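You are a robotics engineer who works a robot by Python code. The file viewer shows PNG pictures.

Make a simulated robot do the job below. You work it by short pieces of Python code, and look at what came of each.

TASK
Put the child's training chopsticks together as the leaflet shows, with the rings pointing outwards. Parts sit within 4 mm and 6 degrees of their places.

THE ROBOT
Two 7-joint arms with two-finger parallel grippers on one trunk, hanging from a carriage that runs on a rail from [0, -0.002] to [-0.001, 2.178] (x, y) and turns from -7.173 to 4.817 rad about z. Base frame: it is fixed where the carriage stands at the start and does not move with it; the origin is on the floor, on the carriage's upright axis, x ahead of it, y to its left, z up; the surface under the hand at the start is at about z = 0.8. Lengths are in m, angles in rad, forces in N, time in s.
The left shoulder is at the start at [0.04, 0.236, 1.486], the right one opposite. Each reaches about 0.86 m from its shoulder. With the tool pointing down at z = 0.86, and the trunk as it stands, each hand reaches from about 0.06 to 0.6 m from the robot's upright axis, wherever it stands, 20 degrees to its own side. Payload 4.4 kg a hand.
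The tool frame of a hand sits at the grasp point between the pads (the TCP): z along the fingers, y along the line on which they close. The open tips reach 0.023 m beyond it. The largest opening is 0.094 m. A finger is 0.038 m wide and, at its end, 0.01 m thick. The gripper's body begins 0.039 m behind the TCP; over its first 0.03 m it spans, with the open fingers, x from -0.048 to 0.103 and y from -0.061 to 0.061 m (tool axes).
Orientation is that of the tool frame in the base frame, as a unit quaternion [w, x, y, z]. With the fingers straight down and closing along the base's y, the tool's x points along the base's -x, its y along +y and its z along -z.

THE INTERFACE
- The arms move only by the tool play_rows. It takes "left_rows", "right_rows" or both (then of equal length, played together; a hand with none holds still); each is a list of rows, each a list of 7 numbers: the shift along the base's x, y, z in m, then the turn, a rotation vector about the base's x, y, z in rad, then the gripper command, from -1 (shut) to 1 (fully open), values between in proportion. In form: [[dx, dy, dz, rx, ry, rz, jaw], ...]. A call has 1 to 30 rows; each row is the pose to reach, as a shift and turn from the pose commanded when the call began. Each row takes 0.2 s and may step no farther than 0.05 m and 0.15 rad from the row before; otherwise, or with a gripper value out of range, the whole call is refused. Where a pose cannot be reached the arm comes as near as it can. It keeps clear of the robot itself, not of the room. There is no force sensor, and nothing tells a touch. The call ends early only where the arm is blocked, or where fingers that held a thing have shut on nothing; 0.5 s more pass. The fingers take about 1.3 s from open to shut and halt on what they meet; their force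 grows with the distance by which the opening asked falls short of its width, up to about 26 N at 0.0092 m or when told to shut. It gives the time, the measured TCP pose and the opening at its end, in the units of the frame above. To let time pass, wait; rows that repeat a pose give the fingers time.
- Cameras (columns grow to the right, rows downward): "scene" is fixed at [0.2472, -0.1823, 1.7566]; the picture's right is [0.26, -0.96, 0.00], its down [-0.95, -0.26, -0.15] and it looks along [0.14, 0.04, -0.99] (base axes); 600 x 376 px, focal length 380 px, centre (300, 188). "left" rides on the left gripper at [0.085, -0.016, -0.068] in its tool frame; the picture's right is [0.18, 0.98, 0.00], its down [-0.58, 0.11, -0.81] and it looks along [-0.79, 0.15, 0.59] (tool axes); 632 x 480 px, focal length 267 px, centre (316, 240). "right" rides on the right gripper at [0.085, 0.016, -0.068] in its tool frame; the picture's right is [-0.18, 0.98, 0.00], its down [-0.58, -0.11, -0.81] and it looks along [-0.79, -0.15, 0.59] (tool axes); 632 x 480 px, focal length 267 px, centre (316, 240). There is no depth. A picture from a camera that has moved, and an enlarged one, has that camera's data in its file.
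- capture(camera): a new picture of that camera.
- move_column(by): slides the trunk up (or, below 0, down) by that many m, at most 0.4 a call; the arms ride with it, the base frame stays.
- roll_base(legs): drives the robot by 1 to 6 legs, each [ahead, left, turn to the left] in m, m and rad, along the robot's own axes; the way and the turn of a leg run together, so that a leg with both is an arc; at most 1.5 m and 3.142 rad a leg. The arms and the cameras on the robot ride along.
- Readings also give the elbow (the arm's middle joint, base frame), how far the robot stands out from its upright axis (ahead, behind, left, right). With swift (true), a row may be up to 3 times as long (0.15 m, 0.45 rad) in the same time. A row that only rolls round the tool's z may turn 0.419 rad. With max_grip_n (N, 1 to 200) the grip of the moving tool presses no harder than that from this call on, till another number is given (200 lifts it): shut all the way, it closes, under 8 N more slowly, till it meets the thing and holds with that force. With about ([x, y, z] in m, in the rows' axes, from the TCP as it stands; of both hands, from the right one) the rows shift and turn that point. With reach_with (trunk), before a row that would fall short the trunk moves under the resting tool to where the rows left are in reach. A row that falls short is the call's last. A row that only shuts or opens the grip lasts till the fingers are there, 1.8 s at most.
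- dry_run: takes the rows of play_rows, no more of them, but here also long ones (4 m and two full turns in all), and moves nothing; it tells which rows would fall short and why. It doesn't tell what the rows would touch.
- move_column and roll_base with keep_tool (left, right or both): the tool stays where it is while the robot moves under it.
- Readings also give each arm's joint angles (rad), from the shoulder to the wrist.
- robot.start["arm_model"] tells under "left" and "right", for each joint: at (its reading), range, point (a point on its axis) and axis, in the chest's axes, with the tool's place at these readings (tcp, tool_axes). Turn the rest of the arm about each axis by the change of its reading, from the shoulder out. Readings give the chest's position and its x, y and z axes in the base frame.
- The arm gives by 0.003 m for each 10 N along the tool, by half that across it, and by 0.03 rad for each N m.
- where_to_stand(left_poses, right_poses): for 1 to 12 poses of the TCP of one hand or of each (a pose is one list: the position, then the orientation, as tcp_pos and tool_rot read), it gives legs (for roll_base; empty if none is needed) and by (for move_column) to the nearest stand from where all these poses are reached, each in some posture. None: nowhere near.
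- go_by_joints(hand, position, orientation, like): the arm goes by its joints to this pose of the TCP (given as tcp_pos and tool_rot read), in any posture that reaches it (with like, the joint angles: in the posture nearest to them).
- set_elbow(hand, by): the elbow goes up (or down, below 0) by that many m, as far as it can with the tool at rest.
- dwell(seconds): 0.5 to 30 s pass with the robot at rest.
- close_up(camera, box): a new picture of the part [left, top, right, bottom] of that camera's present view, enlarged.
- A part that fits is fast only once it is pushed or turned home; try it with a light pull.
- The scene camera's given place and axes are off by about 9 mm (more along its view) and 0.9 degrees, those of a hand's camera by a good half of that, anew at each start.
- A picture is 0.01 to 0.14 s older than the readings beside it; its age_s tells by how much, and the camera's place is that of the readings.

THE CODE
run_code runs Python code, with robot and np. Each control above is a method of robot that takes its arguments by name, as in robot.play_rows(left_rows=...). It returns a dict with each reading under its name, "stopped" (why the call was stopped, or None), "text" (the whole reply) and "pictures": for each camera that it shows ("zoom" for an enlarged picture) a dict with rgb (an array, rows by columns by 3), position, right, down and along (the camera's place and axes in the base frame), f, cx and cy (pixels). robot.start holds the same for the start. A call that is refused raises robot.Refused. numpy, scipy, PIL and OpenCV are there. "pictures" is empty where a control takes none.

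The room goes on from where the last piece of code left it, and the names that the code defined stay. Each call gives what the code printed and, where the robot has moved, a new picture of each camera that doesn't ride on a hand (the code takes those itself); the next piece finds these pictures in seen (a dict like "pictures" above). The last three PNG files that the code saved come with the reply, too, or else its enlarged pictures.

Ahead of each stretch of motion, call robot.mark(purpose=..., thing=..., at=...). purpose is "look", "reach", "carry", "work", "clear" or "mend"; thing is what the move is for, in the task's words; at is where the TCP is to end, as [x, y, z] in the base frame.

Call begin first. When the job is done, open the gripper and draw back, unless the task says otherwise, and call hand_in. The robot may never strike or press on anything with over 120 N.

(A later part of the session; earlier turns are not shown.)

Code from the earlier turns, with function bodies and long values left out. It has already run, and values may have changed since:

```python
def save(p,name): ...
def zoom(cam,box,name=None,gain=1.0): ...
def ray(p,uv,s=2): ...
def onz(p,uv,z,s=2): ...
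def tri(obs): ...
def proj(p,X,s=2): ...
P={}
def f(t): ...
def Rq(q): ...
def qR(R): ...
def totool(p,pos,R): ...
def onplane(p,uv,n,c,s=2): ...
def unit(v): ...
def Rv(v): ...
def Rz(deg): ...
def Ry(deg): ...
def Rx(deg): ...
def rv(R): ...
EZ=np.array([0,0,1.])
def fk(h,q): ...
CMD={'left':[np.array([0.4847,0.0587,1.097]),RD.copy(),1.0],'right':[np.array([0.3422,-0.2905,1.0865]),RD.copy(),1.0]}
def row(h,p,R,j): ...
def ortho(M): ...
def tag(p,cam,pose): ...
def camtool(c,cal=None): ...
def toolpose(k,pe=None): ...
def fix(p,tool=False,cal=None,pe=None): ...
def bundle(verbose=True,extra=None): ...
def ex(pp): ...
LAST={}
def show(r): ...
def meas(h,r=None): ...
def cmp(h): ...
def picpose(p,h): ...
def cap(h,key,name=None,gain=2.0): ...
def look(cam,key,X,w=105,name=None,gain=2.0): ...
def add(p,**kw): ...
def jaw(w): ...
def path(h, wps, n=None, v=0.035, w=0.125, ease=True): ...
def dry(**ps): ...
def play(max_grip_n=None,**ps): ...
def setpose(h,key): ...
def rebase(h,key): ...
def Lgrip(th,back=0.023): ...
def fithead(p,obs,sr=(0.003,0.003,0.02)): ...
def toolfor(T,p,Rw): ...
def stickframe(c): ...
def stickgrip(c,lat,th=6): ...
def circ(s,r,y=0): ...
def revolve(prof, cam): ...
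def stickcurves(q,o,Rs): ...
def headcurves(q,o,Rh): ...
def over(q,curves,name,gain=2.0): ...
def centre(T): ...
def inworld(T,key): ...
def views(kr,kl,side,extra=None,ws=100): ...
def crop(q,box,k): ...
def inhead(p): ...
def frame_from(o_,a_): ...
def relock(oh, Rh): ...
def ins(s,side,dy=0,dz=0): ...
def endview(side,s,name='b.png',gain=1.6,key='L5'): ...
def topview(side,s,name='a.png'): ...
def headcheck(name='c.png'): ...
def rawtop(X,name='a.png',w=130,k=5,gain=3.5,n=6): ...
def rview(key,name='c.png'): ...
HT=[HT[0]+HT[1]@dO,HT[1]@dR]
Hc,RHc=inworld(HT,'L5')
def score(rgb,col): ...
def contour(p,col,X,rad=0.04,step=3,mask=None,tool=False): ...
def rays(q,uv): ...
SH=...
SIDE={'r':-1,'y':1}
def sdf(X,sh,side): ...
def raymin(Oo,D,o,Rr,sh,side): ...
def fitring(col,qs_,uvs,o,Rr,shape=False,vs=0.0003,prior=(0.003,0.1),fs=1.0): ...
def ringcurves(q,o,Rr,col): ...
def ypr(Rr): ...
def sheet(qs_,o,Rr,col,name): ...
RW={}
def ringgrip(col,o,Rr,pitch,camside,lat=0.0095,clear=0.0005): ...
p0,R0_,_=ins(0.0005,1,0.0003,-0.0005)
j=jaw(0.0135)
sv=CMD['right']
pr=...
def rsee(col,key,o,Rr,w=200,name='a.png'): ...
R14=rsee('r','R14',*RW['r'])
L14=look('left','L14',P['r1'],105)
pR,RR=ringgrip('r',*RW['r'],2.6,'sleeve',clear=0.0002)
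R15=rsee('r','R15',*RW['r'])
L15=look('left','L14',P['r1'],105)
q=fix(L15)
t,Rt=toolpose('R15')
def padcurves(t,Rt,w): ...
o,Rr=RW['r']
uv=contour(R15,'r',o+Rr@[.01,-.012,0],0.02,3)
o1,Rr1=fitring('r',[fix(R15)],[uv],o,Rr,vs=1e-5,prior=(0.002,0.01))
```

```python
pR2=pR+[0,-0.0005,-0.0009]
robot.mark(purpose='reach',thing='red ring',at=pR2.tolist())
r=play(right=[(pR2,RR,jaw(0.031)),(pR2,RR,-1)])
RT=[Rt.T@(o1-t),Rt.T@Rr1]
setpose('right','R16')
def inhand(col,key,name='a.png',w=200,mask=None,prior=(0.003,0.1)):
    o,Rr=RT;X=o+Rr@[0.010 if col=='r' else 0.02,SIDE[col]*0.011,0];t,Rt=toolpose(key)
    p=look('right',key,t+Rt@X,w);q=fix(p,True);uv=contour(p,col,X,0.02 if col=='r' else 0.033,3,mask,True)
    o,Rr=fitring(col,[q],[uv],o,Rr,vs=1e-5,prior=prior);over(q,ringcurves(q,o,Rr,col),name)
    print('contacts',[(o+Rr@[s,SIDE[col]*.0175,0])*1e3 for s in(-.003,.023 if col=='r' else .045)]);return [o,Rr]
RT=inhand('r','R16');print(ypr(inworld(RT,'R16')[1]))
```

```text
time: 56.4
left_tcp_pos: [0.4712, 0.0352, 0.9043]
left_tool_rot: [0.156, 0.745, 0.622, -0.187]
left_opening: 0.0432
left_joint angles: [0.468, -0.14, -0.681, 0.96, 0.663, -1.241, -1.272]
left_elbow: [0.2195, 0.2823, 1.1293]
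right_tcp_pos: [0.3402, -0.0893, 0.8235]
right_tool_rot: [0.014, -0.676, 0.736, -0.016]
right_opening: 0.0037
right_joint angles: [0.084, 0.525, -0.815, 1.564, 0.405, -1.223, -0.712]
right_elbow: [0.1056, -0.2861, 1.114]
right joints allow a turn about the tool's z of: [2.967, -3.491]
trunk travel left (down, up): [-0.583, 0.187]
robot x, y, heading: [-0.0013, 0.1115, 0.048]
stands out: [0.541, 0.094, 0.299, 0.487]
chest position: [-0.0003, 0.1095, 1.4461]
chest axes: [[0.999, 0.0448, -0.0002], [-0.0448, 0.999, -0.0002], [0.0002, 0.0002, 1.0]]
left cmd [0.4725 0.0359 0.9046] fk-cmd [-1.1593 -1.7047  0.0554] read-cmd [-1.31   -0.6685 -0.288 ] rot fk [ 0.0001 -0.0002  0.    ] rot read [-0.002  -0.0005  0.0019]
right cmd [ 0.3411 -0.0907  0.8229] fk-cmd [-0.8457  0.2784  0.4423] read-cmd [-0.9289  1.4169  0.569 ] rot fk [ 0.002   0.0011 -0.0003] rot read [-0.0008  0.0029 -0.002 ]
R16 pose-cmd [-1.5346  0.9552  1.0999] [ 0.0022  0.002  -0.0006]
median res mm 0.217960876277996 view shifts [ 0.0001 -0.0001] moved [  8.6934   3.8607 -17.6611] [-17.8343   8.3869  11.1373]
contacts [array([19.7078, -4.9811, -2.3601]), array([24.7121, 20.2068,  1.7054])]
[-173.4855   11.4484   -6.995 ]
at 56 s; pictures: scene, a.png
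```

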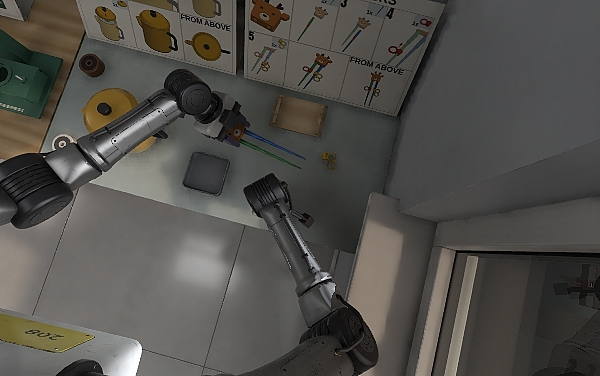

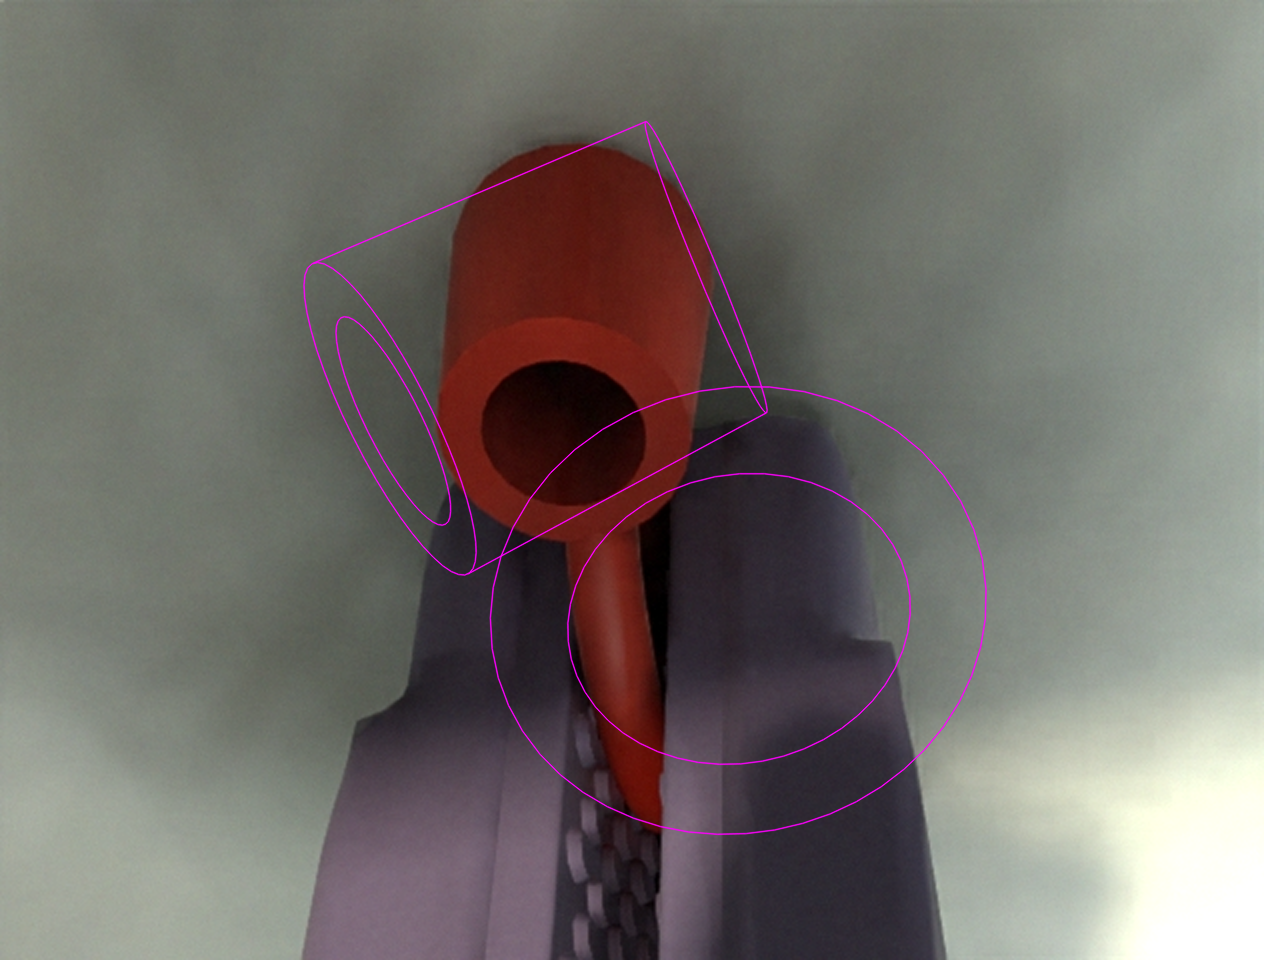

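```python
R16=tag(zoom('right',[190,60,390,212]),'right','R16');q=fix(R16,True)
Rr0=np.c_[[0,0,-1.],[1,0,0],[0,-1,0]];o0=np.array([0.029,0,0.022]);print(np.linalg.det(Rr0))
uv=contour(R16,'r',o0,0.03,3)
RT=list(fitring('r',[q],[uv],o0,Rr0,vs=1e-5,prior=(0.005,0.2)));print(RT)
over(q,ringcurves(q,*RT,'r'),'a.png')
L16=look('left','L14',P['r1']+[0,0,0.012],105);q=fix(L16);over(q,ringcurves(q,*inworld(RT,'R16'),'r'),'b.png')
S16=look('scene','S',np.array([0.34,-0.13,0.88]),100,'c.png')
```

```text
1.0
Traceback (most recent call last):
  File "code49", line 4, in <module>
    RT=list(fitring('r',[q],[uv],o0,Rr0,vs=1e-5,prior=(0.005,0.2)));print(RT)
            ~~~~~~~^^^^^^^^^^^^^^^^^^^^^^^^^^^^^^^^^^^^^^^^^^^^^^^
  File "code44", line 38, in fitring
    rr=[rays(q,uv) for q,uv in zip(qs_,uvs)];ns=len(SH[col]) if shape else 0;nv=len(rr)
        ~~~~^^^^^^
  File "code44", line 22, in rays
    d=q['along']+np.outer((uv[:,0]/2-q['cx'])/q['f'],q['right'])+np.outer((uv[:,1]/2-q['cy'])/q['f'],q['down'])
                           ~~^^^^^
IndexError: too many indices for array: array is 1-dimensional, but 2 were indexed
at 56 s; pictures: 214_zoom.png
```

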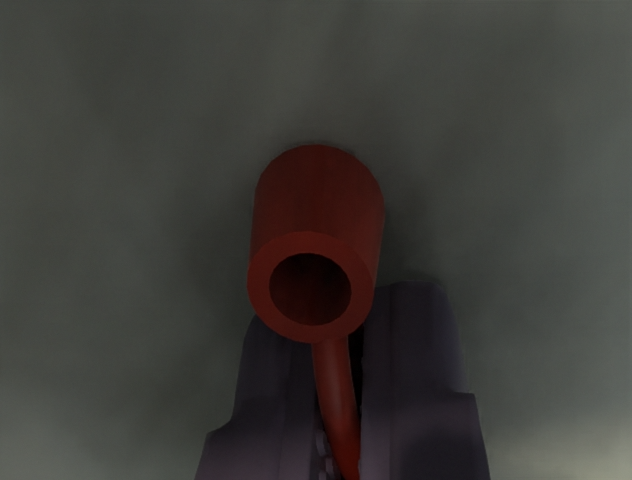

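```python
q=fix(R16,True);uv=contour(R16,'r',o0,0.03,3,tool=True)
RT=list(fitring('r',[q],[uv],o0,Rr0,vs=1e-5,prior=(0.005,0.2)));print(RT)
over(q,ringcurves(q,*RT,'r'),'a.png')
L16=look('left','L14',P['r1']+[0,0,0.012],105);q=fix(L16);over(q,ringcurves(q,*inworld(RT,'R16'),'r'),'b.png')
S16=look('scene','S',np.array([0.34,-0.13,0.88]),100,'c.png')
```

```text
median res mm 0.04692685548243336 view shifts [0.0001 0.    ] moved [0.6843 0.0613 1.2549] [ 0.3076 -1.0983  1.1321]
[array([0.0297, 0.0001, 0.0233]), array([[ 0.0197,  0.9998, -0.0056],
       [-0.0192, -0.0052, -0.9998],
       [-0.9996,  0.0198,  0.0191]])]
at 56 s; pictures: a.png, b.png, c.png
```

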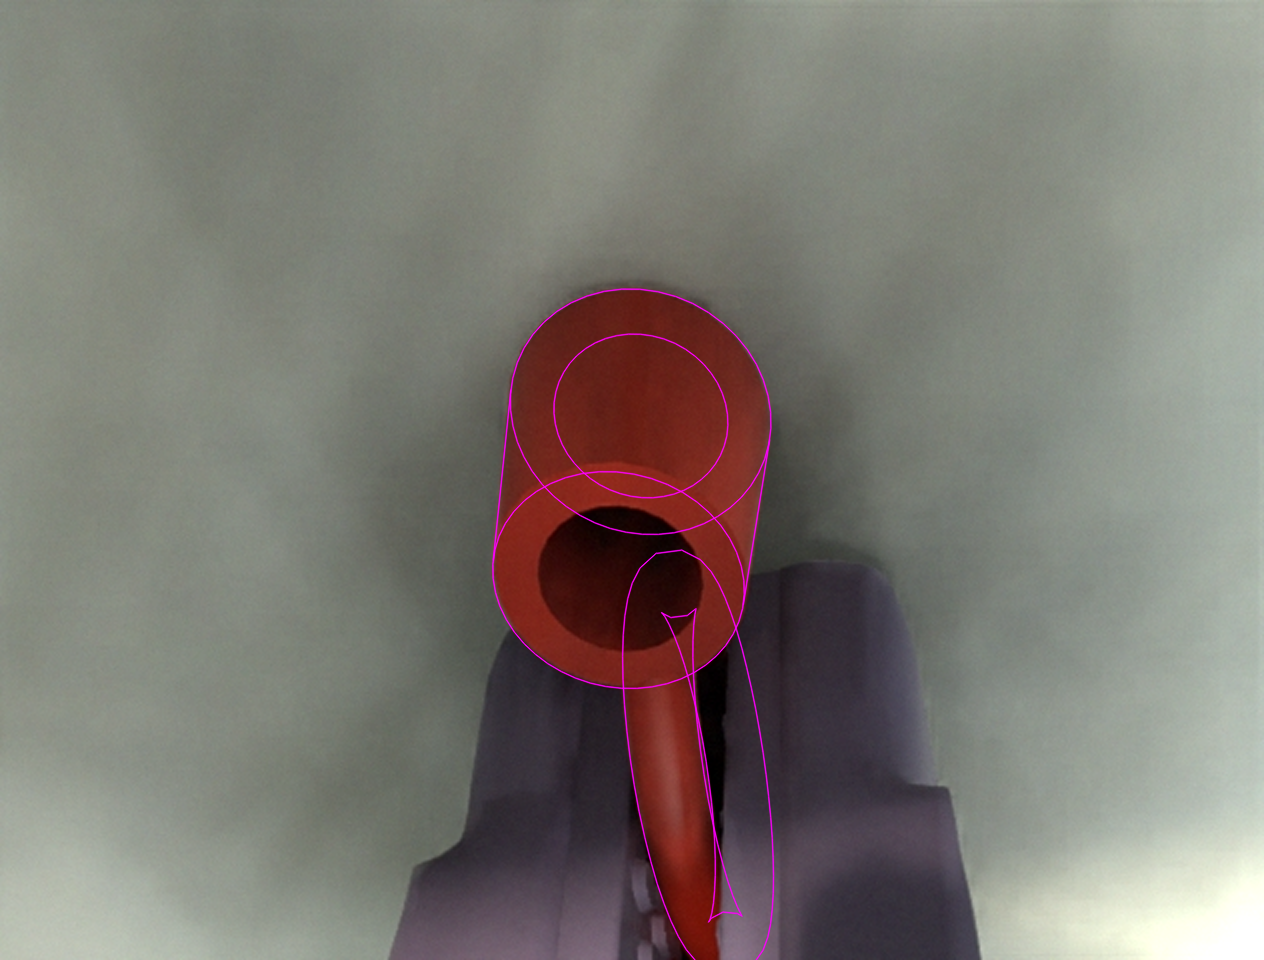

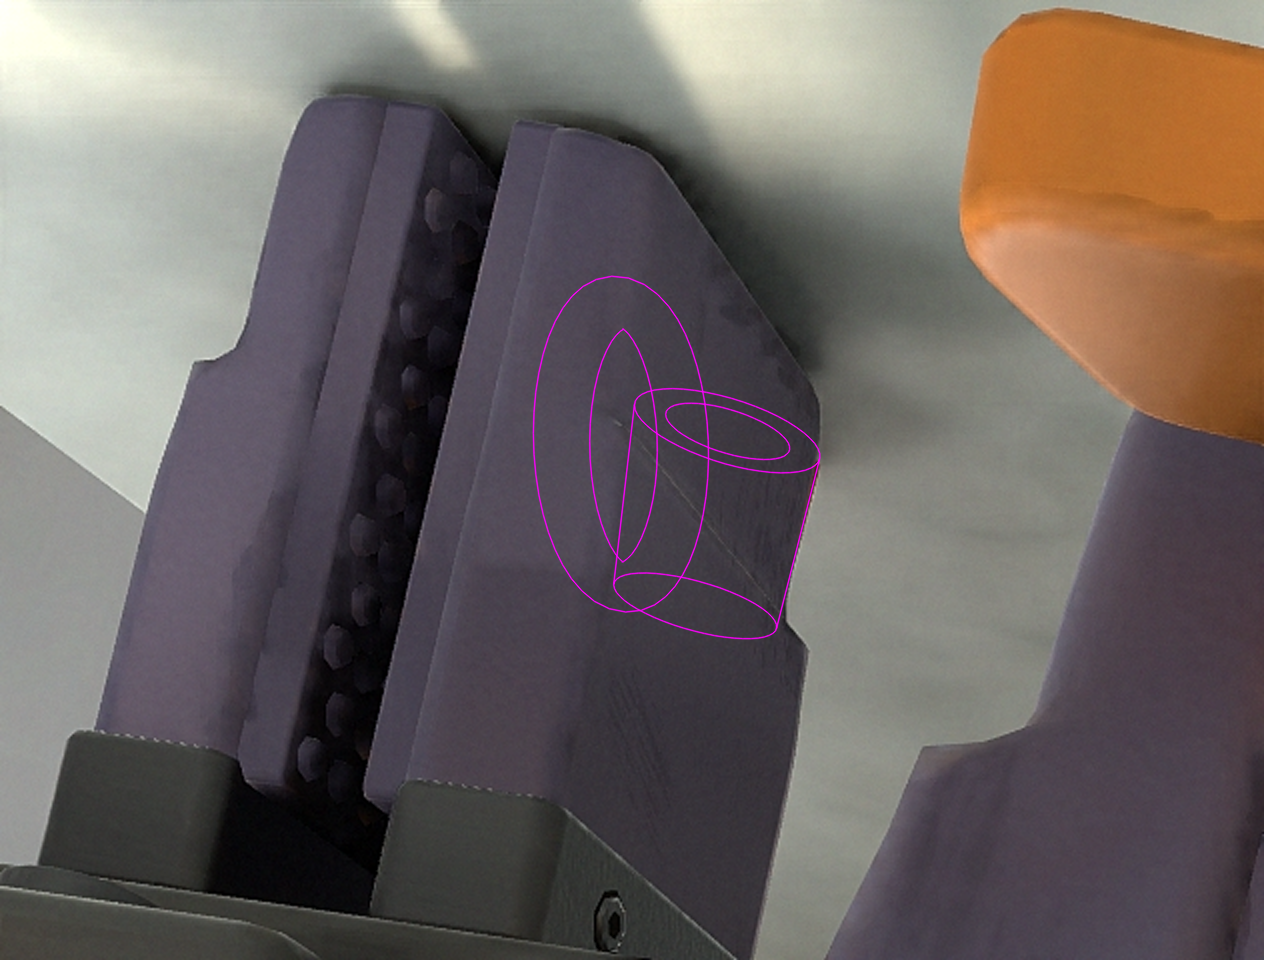

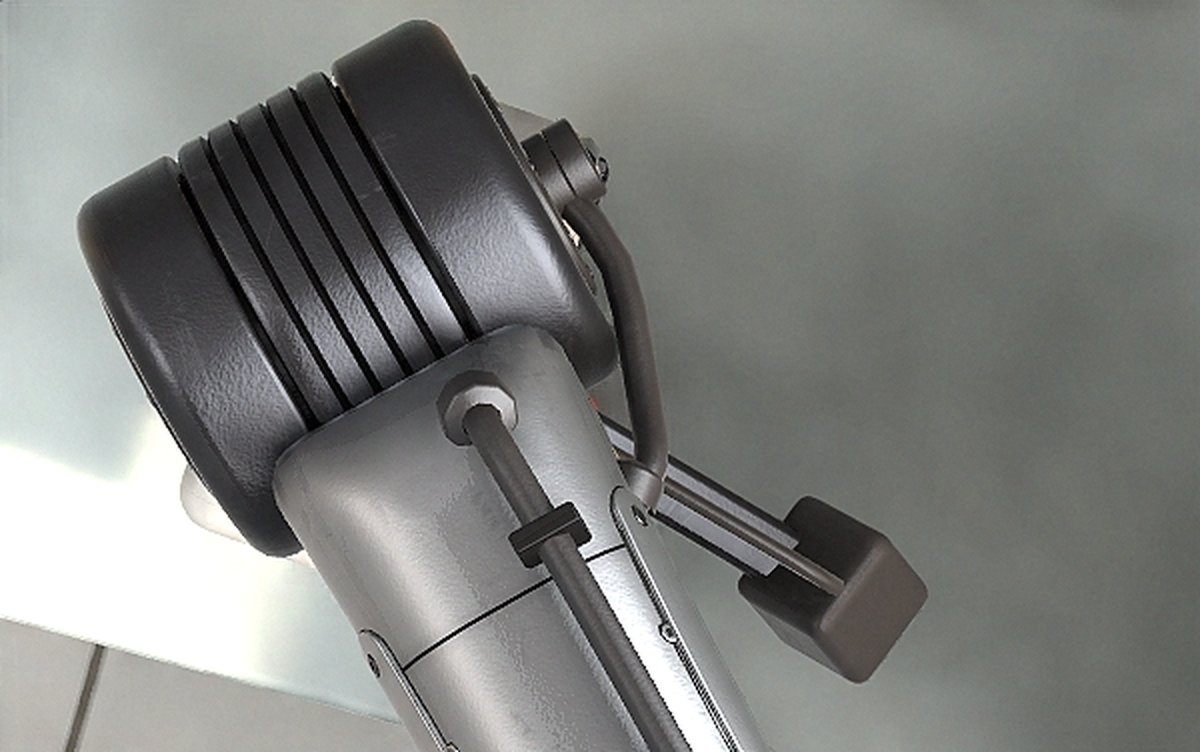

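```python
def boxpts(lo,hi,d=0.006):
    g=np.stack(np.meshgrid(*[np.linspace(a_,b_,max(2,int((b_-a_)/d)+1)) for a_,b_ in zip(lo,hi)],indexing='ij'),-1).reshape(-1,3)
    return g[((np.abs(g-lo)<1e-9)|(np.abs(g-hi)<1e-9)).any(1)]
sph=np.random.RandomState(0).randn(500,3);sph/=np.linalg.norm(sph,axis=1)[:,None]
def handpts(h,w):
    cy=0.018 if h=='right' else -0.016
    return np.vstack([boxpts([-.0187,w/2,-.039],[.0187,w/2+.012,.0228],.004),boxpts([-.0187,-w/2-.012,-.039],[.0187,-w/2,.0228],.004),boxpts([-.027,-.048,-.092],[.027,.048,-.039]),boxpts([-.048,-.016,-.082],[-.026,.016,-.048],.004),boxpts([.075,cy-.014,-.094],[.112,cy+.014,-.058]),boxpts([.027,min(0,cy)-.005,-.085],[.08,max(0,cy)+.005,-.07]),sph*0.056+[0,0,-.162]])
from scipy.spatial import cKDTree
def clearance(pr,pl=None,wl=0.0432):
    pl=pl or [tuple(CMD['left'])];out=[]
    for i in range(max(len(pr),len(pl))):
        p,Rr,j=pr[min(i,len(pr)-1)];A=p+handpts('right',max((j+1)*.047,.004))@Rr.T
        p2,R2,_=pl[min(i,len(pl)-1)];B=p2+handpts('left',wl)@R2.T
        C=p2+(HT[0]+np.array([[s,y,0] for s in np.linspace(0,.165,80) for y in(-.013,.013)])@HT[1].T)@R2.T
        T=cKDTree(A);out.append([T.query(B)[0].min(),T.query(C)[0].min()-.004,A[:,2].min()-0.7997,A[:,1].min()+0.3])
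    print('mm to left hand / sticks / table / sill plane');print(np.round(np.array(out).T*1e3).astype(int))
o,Rr=inworld(RT,'R16');t,Rt=toolpose('R16')
lat=-unit(Rt[:,0]*[1,1,0]);tl_=np.radians(7)
aS=np.cos(tl_)*EZ-np.sin(tl_)*lat;lS=np.cos(tl_)*lat+np.sin(tl_)*EZ;RS=np.c_[aS,-lS,np.cross(aS,-lS)];oS=np.r_[o[:2],0.7997+0.0009];print(o,oS)
def flatgrip(oS,RS,phi,hclear=0.0016):
    ph=np.radians(phi);aS,lS=RS[:,0],-RS[:,1];l0=0.007+0.0374*np.cos(ph)
    c=oS+l0*lS;c=c+aS*(oS[2]-0.0009+hclear-c[2])/aS[2]
    x=np.sin(ph)*aS-np.cos(ph)*lS;z=-np.cos(ph)*aS-np.sin(ph)*lS;Rg=np.c_[x,np.cross(z,x),z]
    return c-Rg@[-.0187,0,.0228],Rg
pF,RF=flatgrip(oS,RS,46);print(pF,RF)
rebase('right','R16');j=jaw(0.019);sv=CMD['right'];CMD['right']=[sv[0]+0.0006*EZ,sv[1],j]
pm,Rm=flatgrip(oS,RS,26,0.002)
pr=path('right',[(pm,Rm,j),(pF,RF,j)],w=0.11);first=tuple(CMD['right']);CMD['right']=sv
clearance(pr);print(dry(right=pr))
RT1=[RF.T@(oS-pF),RF.T@RS];print('tip in tool',RT1[0]+RT1[1]@[.117,0,0],RT1[0]+RT1[1]@[.117,.026,0])
H2=np.array([0.468,0.024,0.888]);RH2=Rz(237);pA,RA=toolfor(HT,H2,RH2)
def thr(s,T): return (*toolfor(T,H2+RH2@[s,-0.013,0],RH2),-1)
CMD['right']=[pF,RF,-1];pe,Re,_=thr(0.195,RT1);mid=Rv(0.45*rv(Re@RF.T))@RF
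pr2=path('right',[(pF+[-0.004,-0.004,0.03],RF,-1),(np.array([0.30,-0.125,0.885]),mid,-1),thr(0.195,RT1),thr(0.178,RT1)],w=0.135);CMD['right']=sv
pl2=path('left',[(pA,RA,-1)],n=len(pr2));print(len(pr2));clearance(pr2,pl2)
print(np.array([x[1][:,2] for x in pr2[::3]]),np.array([x[1][:,0] for x in pr2[::3]]))
sel=[pr[-1]]+pr2[1::2]+[pr2[-1],thr(0.11,RT1),thr(0.04,RT1)];sl=[tuple(CMD['left'])]+pl2[1::2]+[pl2[-1]]*3
print(dry(right=sel,left=sl));clearance([thr(s,RT1) for s in(.16,.12,.08,.048,.044)],[pl2[-1]])
```

```text
[ 0.3381 -0.1194  0.8007] [ 0.3381 -0.1194  0.8006]
[ 0.3408 -0.0865  0.8308] [[-0.0649 -0.9965 -0.0525]
 [-0.7744  0.0835 -0.6271]
 [ 0.6293  0.     -0.7771]]
mm to left hand / sticks / table / sill plane
[[ 92  85  71  58  45  34  28  24]
 [ 43  43  42  42  43  43  44  44]
 [  1   2   2   2   2   2   2   2]
 [102 108 116 125 135 147 158 163]]
every row is in reach
tip in tool [ 0.0908  0.     -0.0371] [ 0.1088  0.     -0.0184]
18
mm to left hand / sticks / table / sill plane
[[ 27  34  58  89 113 130 145 158 168 175 175 176 177 179 180 181 172 165]
 [ 44  46  53  63  74  74  74  71  66  61  57  53  49  46  44  41  32  27]
 [  9  29  36  42  46  49  52  53  55  57  60  58  54  49  45  37  32  32]
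 [163 160 151 139 125 111  98  87  79  71  64  58  52  46  41  38  45  52]]
[[-0.0525 -0.6271 -0.7771]
 [ 0.1525 -0.5602 -0.8142]
 [ 0.491  -0.3994 -0.7742]
 [ 0.7667 -0.2023 -0.6092]
 [ 0.9392  0.0019 -0.3435]
 [ 0.9836  0.1785 -0.0264]] [[-0.0649 -0.7744  0.6293]
 [-0.1007 -0.8283  0.5511]
 [-0.1141 -0.9106  0.3973]
 [-0.065  -0.9686  0.2398]
 [ 0.0392 -0.994   0.1017]
 [ 0.1787 -0.9839  0.0056]]
every row is in reach
mm to left hand / sticks / table / sill plane
[[147 107  68  37  33]
 [ 14   3   3   3   3]
 [ 32  32  32  32  32]
 [ 67 101 134 161 164]]
at 56 s; pictures: scene
```

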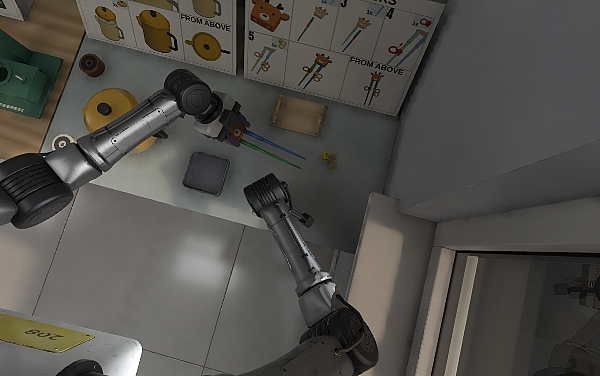

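```python
robot.mark(purpose='mend',thing='red ring',at=pF.tolist())
r=play(right=[first]);setpose('right','R17')
R17=tag(zoom('right',[190,60,400,220]),'right','R17');q=fix(R17);over(q,ringcurves(q,oS,RS,'r'),'a.png')
```

```text
time: 57.3
left_tcp_pos: [0.4719, 0.0353, 0.9047]
left_tool_rot: [0.156, 0.745, 0.621, -0.187]
left_opening: 0.0432
left_joint angles: [0.468, -0.14, -0.681, 0.96, 0.663, -1.241, -1.272]
left_elbow: [0.2195, 0.2823, 1.1293]
right_tcp_pos: [0.3437, -0.0889, 0.8241]
right_tool_rot: [0.02, -0.677, 0.735, -0.02]
right_opening: 0.0179
right_joint angles: [0.086, 0.525, -0.815, 1.564, 0.398, -1.216, -0.712]
right_elbow: [0.1056, -0.2861, 1.114]
right joints allow a turn about the tool's z of: [2.967, -3.491]
trunk travel left (down, up): [-0.583, 0.187]
robot x, y, heading: [-0.0013, 0.1115, 0.048]
stands out: [0.542, 0.094, 0.299, 0.487]
chest position: [0.0001, 0.1095, 1.4461]
chest axes: [[0.999, 0.0448, 0.0003], [-0.0448, 0.999, -0.0002], [-0.0003, 0.0002, 1.0]]
left cmd [0.4725 0.0359 0.9046] fk-cmd [-0.4888 -1.6987  0.2903] read-cmd [-0.61   -0.5685  0.112 ] rot fk [ 0.0001 -0.0007  0.    ] rot read [-0.0024 -0.0008  0.0004]
right cmd [ 0.3396 -0.0898  0.8246] fk-cmd [ 4.1967 -0.5785 -0.4252] read-cmd [ 4.1057  0.8616 -0.531 ] rot fk [ 0.     -0.013   0.0027] rot read [-0.0008 -0.0133  0.0015]
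R17 pose-cmd [ 3.6213 -0.0188 -0.1262] [-0.     -0.0119  0.0018]
at 57 s; pictures: scene, a.png
```

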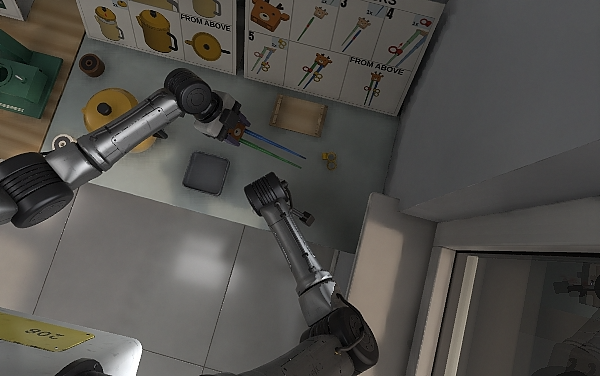

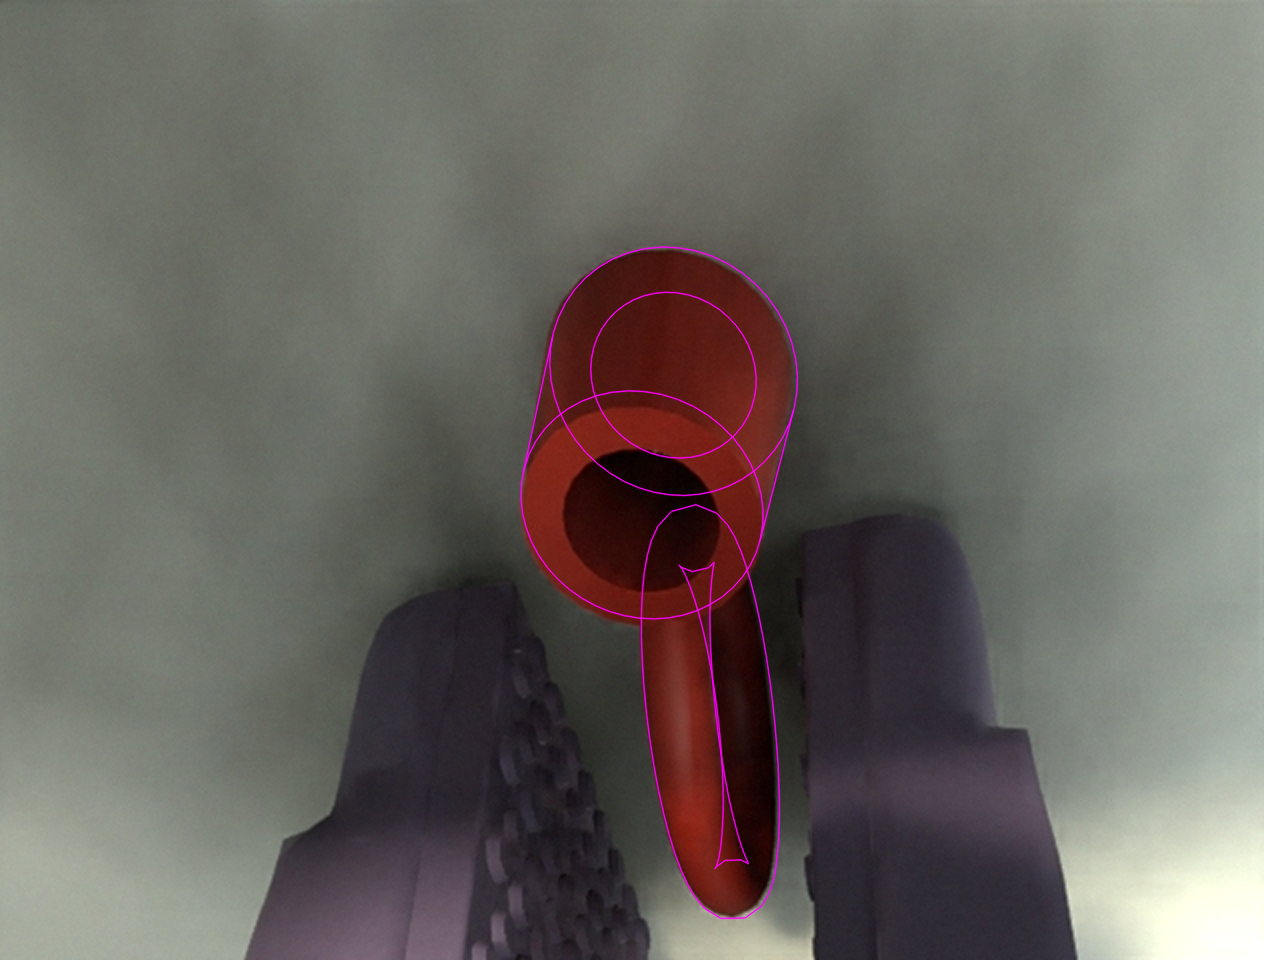

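```python
uv=contour(R17,'r',oS+0.008*EZ,0.03,3);oS2,RS2=fitring('r',[fix(R17)],[uv],oS,RS,vs=1e-5,prior=(0.001,0.1));print(oS2,RS2)
tl_=np.radians(4.5);aS=np.cos(tl_)*EZ-np.sin(tl_)*lat;lS=np.cos(tl_)*lat+np.sin(tl_)*EZ;RS=np.c_[aS,-lS,np.cross(aS,-lS)]
pF,RF=flatgrip(oS,RS,44,0.003);pm,Rm=flatgrip(oS,RS,25,0.004);j=jaw(0.021);c=CMD['right']
pr=path('right',[(c[0]+[0,0,0.005],Rv(0.2*rv(Rm@c[1].T))@c[1],c[2]),(pm,Rm,j),(pF,RF,j)],w=0.11);clearance(pr);print(dry(right=pr))
robot.mark(purpose='mend',thing='red ring',at=pF.tolist())
r=play(right=pr);setpose('right','R18')
R18=rsee('r','R18',oS,RS);t,Rt=toolpose('R18')
S18=look('scene','S',oS,100);q=fix(S18);over(q,ringcurves(q,oS,RS,'r'),'b.png')
uv=contour(R18,'r',oS+0.008*EZ,0.03,3);oS2,RS2=fitring('r',[fix(R18)],[uv],oS,RS,vs=1e-5,prior=(0.001,0.05));print(Rt.T@(oS2-t),Rt.T@RS2)
```

```text
median res mm 0.013491340915689277 view shifts [0. 0.] moved [ 0.3077 -0.0042 -0.1239] [-0.3053  0.2553 -2.7605]
[ 0.3384 -0.1194  0.8005] [[-0.0105 -0.0886  0.996 ]
 [-0.0733 -0.9933 -0.0892]
 [ 0.9973 -0.0739  0.0039]]
mm to left hand / sticks / table / sill plane
[[ 92  85  72  58  44  33  27  23]
 [ 44  43  43  42  43  43  44  44]
 [  4   5   5   4   4   3   3   3]
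 [102 108 117 126 137 148 160 165]]
every row is in reach
time: 59.1
left_tcp_pos: [0.4714, 0.0358, 0.9044]
left_tool_rot: [0.155, 0.745, 0.622, -0.186]
left_opening: 0.0432
left_joint angles: [0.468, -0.14, -0.681, 0.96, 0.663, -1.241, -1.272]
left_elbow: [0.2195, 0.2823, 1.1293]
right_tcp_pos: [0.3419, -0.0858, 0.8303]
right_tool_rot: [-0.247, -0.639, 0.691, -0.229]
right_opening: 0.0218
right_joint angles: [0.248, 0.316, -1.025, 1.321, 0.035, -1.794, -0.559]
right_elbow: [0.1616, -0.2069, 1.0968]
right joints allow a turn about the tool's z of: [4.014, -2.967]
trunk travel left (down, up): [-0.583, 0.187]
robot x, y, heading: [-0.0013, 0.1115, 0.048]
stands out: [0.541, 0.094, 0.299, 0.409]
chest position: [-0.0002, 0.1098, 1.4461]
chest axes: [[0.999, 0.0448, 0.0], [-0.0448, 0.999, 0.0002], [0.0, -0.0002, 1.0]]
left cmd [0.4725 0.0359 0.9046] fk-cmd [-0.9559 -1.1859  0.1151] read-cmd [-1.11   -0.0685 -0.188 ] rot fk [ 0.0005 -0.0004  0.    ] rot read [ 0.0007 -0.0007  0.0019]
right cmd [ 0.3409 -0.0856  0.8322] fk-cmd [ 1.2983 -1.1264 -2.5175] read-cmd [ 1.0079 -0.2235 -1.8877] rot fk [0.0023 0.0004 0.0056] rot read [ 0.002  -0.001   0.0057]
R18 pose-cmd [ 1.3285 -0.1327 -1.5487] [ 0.0026 -0.0003  0.006 ]
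median res mm 0.019263393076701548 view shifts [0.     0.0001] moved [ 0.1365 -1.0896 -0.0142] [-0.4084  0.168  -0.4527]
[0.008  0.0013 0.0454] [[ 0.687   0.7265  0.0118]
 [ 0.0032  0.0132 -0.9999]
 [-0.7266  0.687   0.0067]]
at 59 s; pictures: scene, a.png, b.png
```

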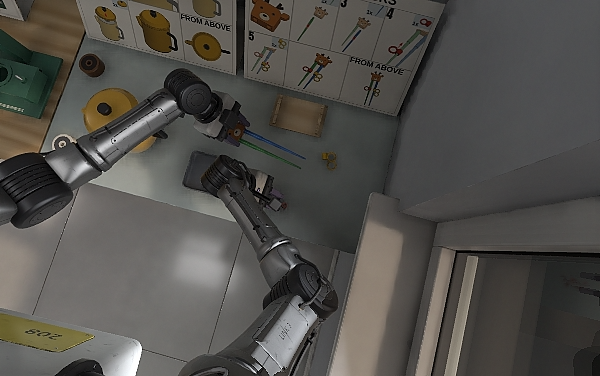

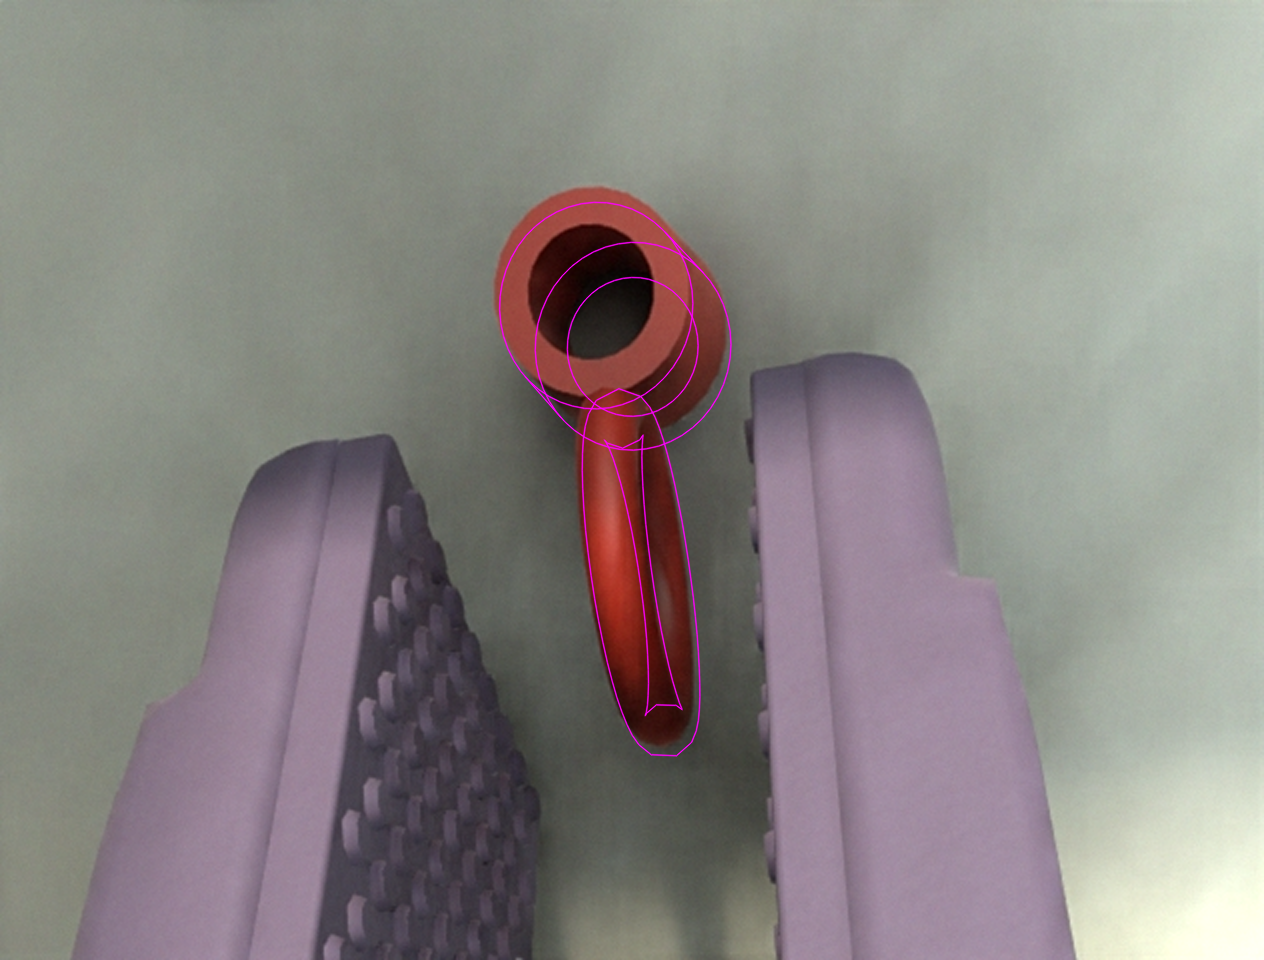

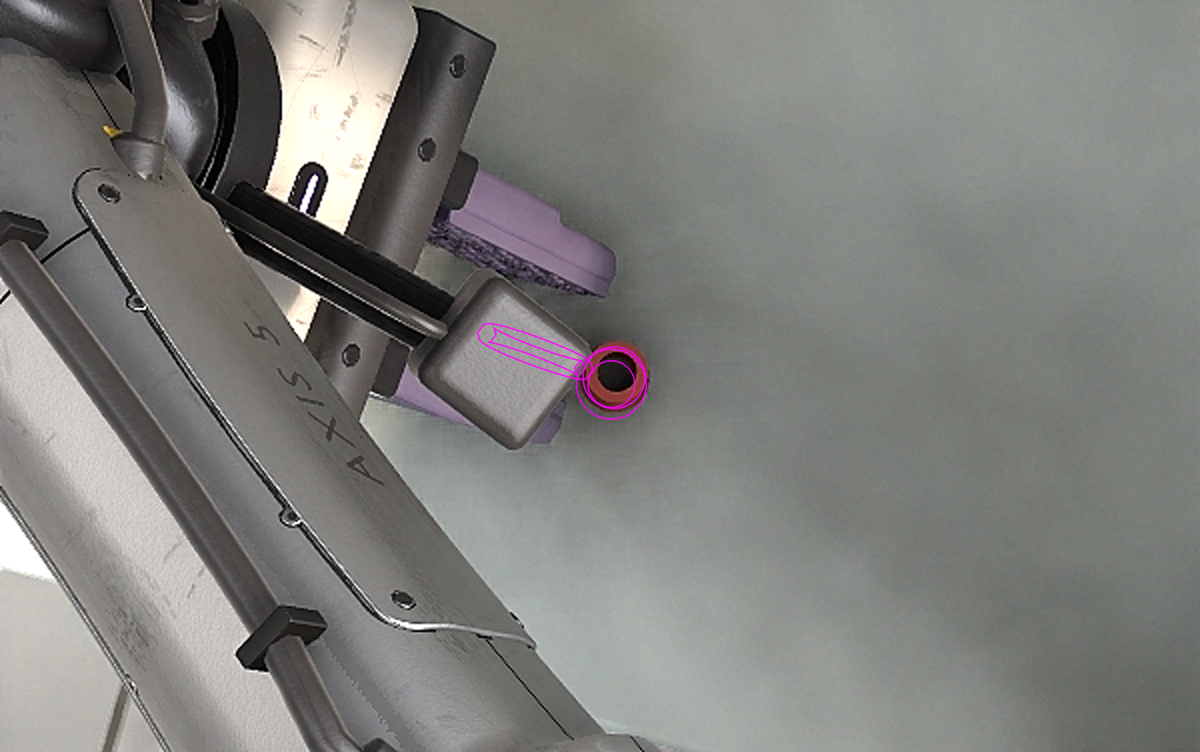

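```python
RT=[Rt.T@(oS2-t)*[1,0,1],Rt.T@RS2]
robot.mark(purpose='reach',thing='red ring',at=pF.tolist())
r=play(right=[(pF+[-0.0009,-0.0003,0.0007],RF,-1)]);setpose('right','R19')
RT=inhand('r','R19',prior=(0.002,0.03));print(RT)
```

```text
time: 59.8
left_tcp_pos: [0.4714, 0.0355, 0.9045]
left_tool_rot: [0.155, 0.745, 0.622, -0.186]
left_opening: 0.0432
left_joint angles: [0.468, -0.14, -0.681, 0.96, 0.663, -1.241, -1.272]
left_elbow: [0.2195, 0.2823, 1.1293]
right_tcp_pos: [0.3414, -0.0877, 0.8312]
right_tool_rot: [-0.247, -0.639, 0.691, -0.229]
right_opening: 0.0032
right_joint angles: [0.248, 0.318, -1.025, 1.325, 0.033, -1.796, -0.559]
right_elbow: [0.1616, -0.2069, 1.0968]
right joints allow a turn about the tool's z of: [4.014, -2.967]
trunk travel left (down, up): [-0.583, 0.187]
robot x, y, heading: [-0.0013, 0.1115, 0.048]
stands out: [0.541, 0.094, 0.299, 0.409]
chest position: [-0.0002, 0.1096, 1.4461]
chest axes: [[0.999, 0.0448, -0.0001], [-0.0448, 0.999, 0.0], [0.0001, 0.0, 1.0]]
left cmd [0.4725 0.0359 0.9046] fk-cmd [-1.0076 -1.4953  0.0852] read-cmd [-1.11   -0.3685 -0.088 ] rot fk [ 0.0003 -0.0003  0.    ] rot read [ 0.0007 -0.0007  0.0019]
right cmd [ 0.34   -0.0859  0.8329] fk-cmd [ 2.5889 -1.7021 -2.2425] read-cmd [ 1.4079 -1.8235 -1.6877] rot fk [ 0.0006 -0.0019  0.0066] rot read [ 0.002  -0.001   0.0057]
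R19 pose-cmd [ 1.8579 -1.139  -1.64  ] [ 0.001  -0.0012  0.0058]
median res mm 0.1451912855899418 view shifts [ 0.0001 -0.    ] moved [-1.3364 -0.0817 -0.2596] [ 0.0726  0.1338 -0.4883]
contacts [array([-8.2151, -0.307 , 35.4313]), array([ 9.4852, -0.1658, 16.3871])]
[array([ 0.0066, -0.0001,  0.0451]), array([[ 0.6808,  0.7324,  0.0124],
       [ 0.0054,  0.0119, -0.9999],
       [-0.7325,  0.6808,  0.0042]])]
at 60 s; pictures: scene, a.png
```

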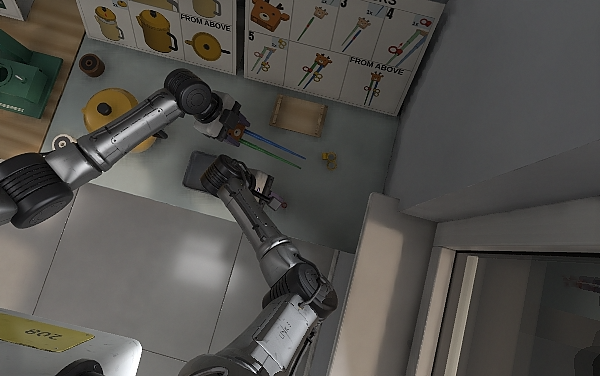

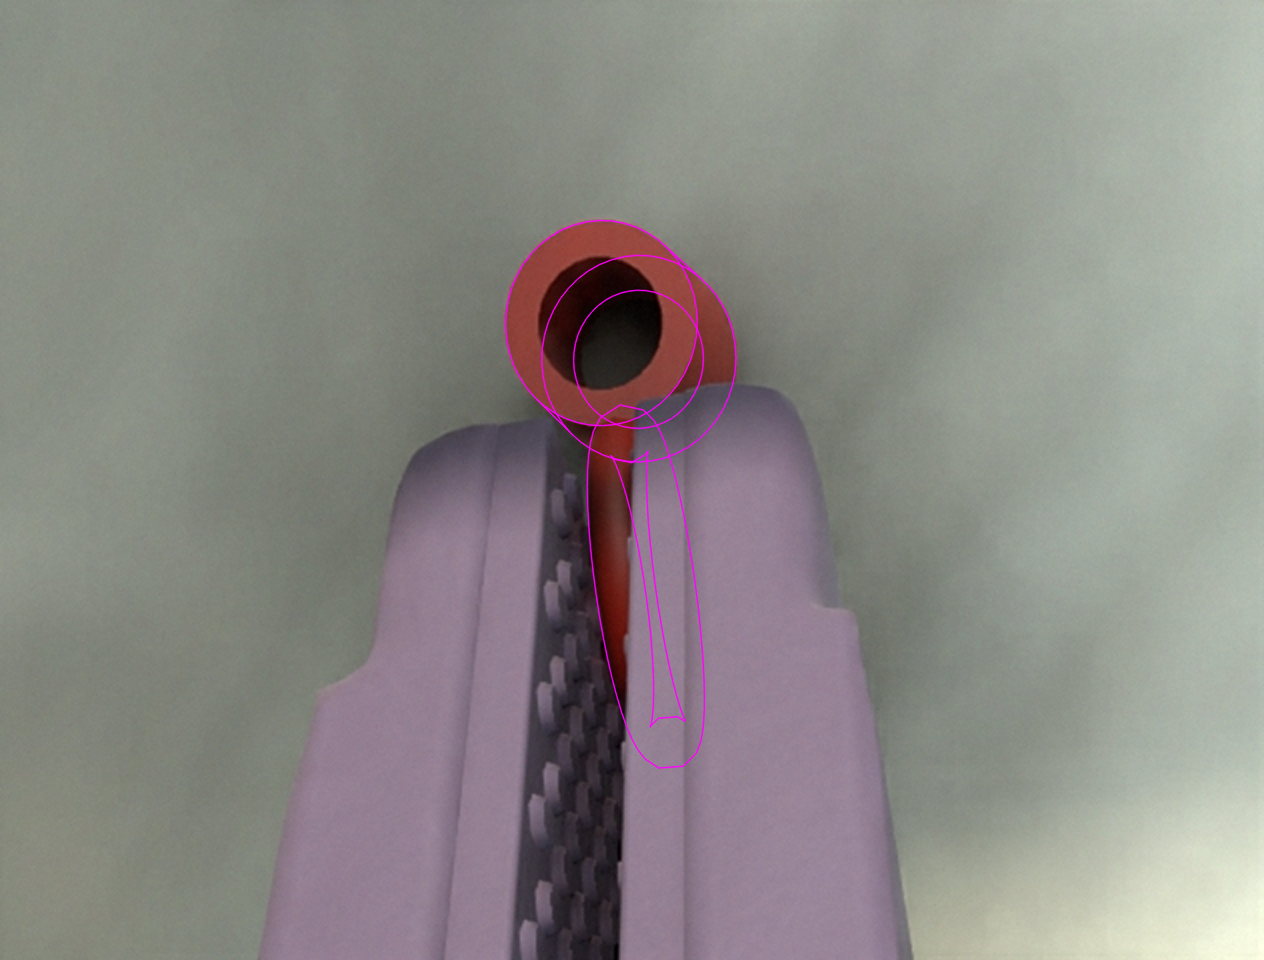

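```python
rebase('right','R19');rebase('left','L14');c=CMD['right']
pe,Re,_=thr(0.195,RT);mid=Rv(0.45*rv(Re@c[1].T))@c[1]
pr2=path('right',[(c[0]+[-0.004,-0.004,0.03],c[1],-1),(np.array([0.315,-0.12,0.885]),mid,-1),thr(0.192,RT),thr(0.176,RT)],w=0.125)
pl2=path('left',[(pA,RA,-1)],n=len(pr2)-4);clearance(pr2,pl2);print(dry(right=pr2,left=pl2+[pl2[-1]]*4))
robot.mark(purpose='carry',thing='red ring',at=thr(0.048,RT)[0].tolist())
r=play(right=pr2,left=pl2);setpose('right','R20');setpose('left','L20')
def ringviews(col,kr,kl,wr=200):
    global Hc,RHc
    Hc,RHc=inworld(HT,kl);o,Rr=inworld(RT,kr);out=[];X=o+Rr@[0.005,SIDE[col]*0.008,0]
    for cam,key,w,n in(('scene','S',100,'a.png'),('left',kl,105,'b.png'),('right',kr,wr,'c.png')):
        p=look(cam,key,X,w)
        if cam=='scene': u,v=proj(fix(p),X);p=crop(p,(u-300,v-220,u+300,v+220),2)
        q=fix(p);over(q,ringcurves(q,o,Rr,col)+stickcurves(q,Hc+RHc@[0,SIDE[col]*.013,0],RHc),n,2);out.append(p)
    print('ring in head frame',RHc.T@(o-Hc)*1e3,ypr(RHc.T@Rr));return out
V=ringviews('r','R20','L20')
```

```text
mm to left hand / sticks / table / sill plane
[[ 26  32  53  81 103 116 128 140 152 163 168 170 173 176 178 180 181 173 165]
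 [ 42  44  48  55  61  57  53  49  45  41  37  34  32  32  34  37  38  32  26]
 [  9  29  36  41  45  49  51  53  54  56  58  60  56  52  48  44  35  31  31]
 [163 161 153 142 129 117 106  95  85  77  69  62  55  48  42  37  34  41  47]]
every row is in reach
time: 64.1
left_tcp_pos: [0.4774, 0.0382, 0.9104]
left_tool_rot: [0.112, 0.853, 0.463, -0.212]
left_opening: 0.0432
left_joint angles: [0.604, -0.18, -0.742, 0.754, 0.782, -1.354, -1.66]
left_elbow: [0.2593, 0.2693, 1.1589]
right_tcp_pos: [0.315, -0.1204, 0.8866]
right_tool_rot: [-0.556, 0.558, -0.431, 0.441]
right_opening: 0.0031
right_joint angles: [0.01, 0.71, -1.281, 1.428, -1.772, -1.154, 0.904]
right_elbow: [0.0715, -0.3463, 1.145]
left joints allow a turn about the tool's z of: [1.396, -1.745]
right joints allow a turn about the tool's z of: [2.094, -4.014]
trunk travel left (down, up): [-0.583, 0.187]
robot x, y, heading: [-0.0013, 0.1115, 0.048]
stands out: [0.579, 0.094, 0.301, 0.535]
chest position: [-0.0002, 0.1097, 1.4461]
chest axes: [[0.999, 0.0448, -0.0001], [-0.0448, 0.999, 0.0], [0.0001, 0.0, 1.0]]
left cmd [0.4772 0.0381 0.9111] fk-cmd [-0.071  -0.5361 -1.3771] read-cmd [ 0.1501  0.0857 -0.7498] rot fk [0.0012 0.0043 0.002 ] rot read [-0.0001  0.0056  0.003 ]
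right cmd [ 0.3158 -0.1211  0.8876] fk-cmd [-1.2988  1.2837 -0.5766] read-cmd [-0.8357  0.6772 -1.0482] rot fk [ 0.0013  0.0007 -0.0036] rot read [ 0.0001 -0.0024 -0.0034]
R20 pose-cmd [-1.4941  0.9759  0.0399] [ 0.0012 -0.0002 -0.0035]
L20 pose-cmd [ 0.8796  0.1029 -0.49  ] [0.0009 0.005  0.0027]
ring in head frame [176.5989 -15.7854   0.087 ] [-0.3569  0.1773  0.2369]
at 64 s; pictures: scene, a.png, b.png, c.png
```

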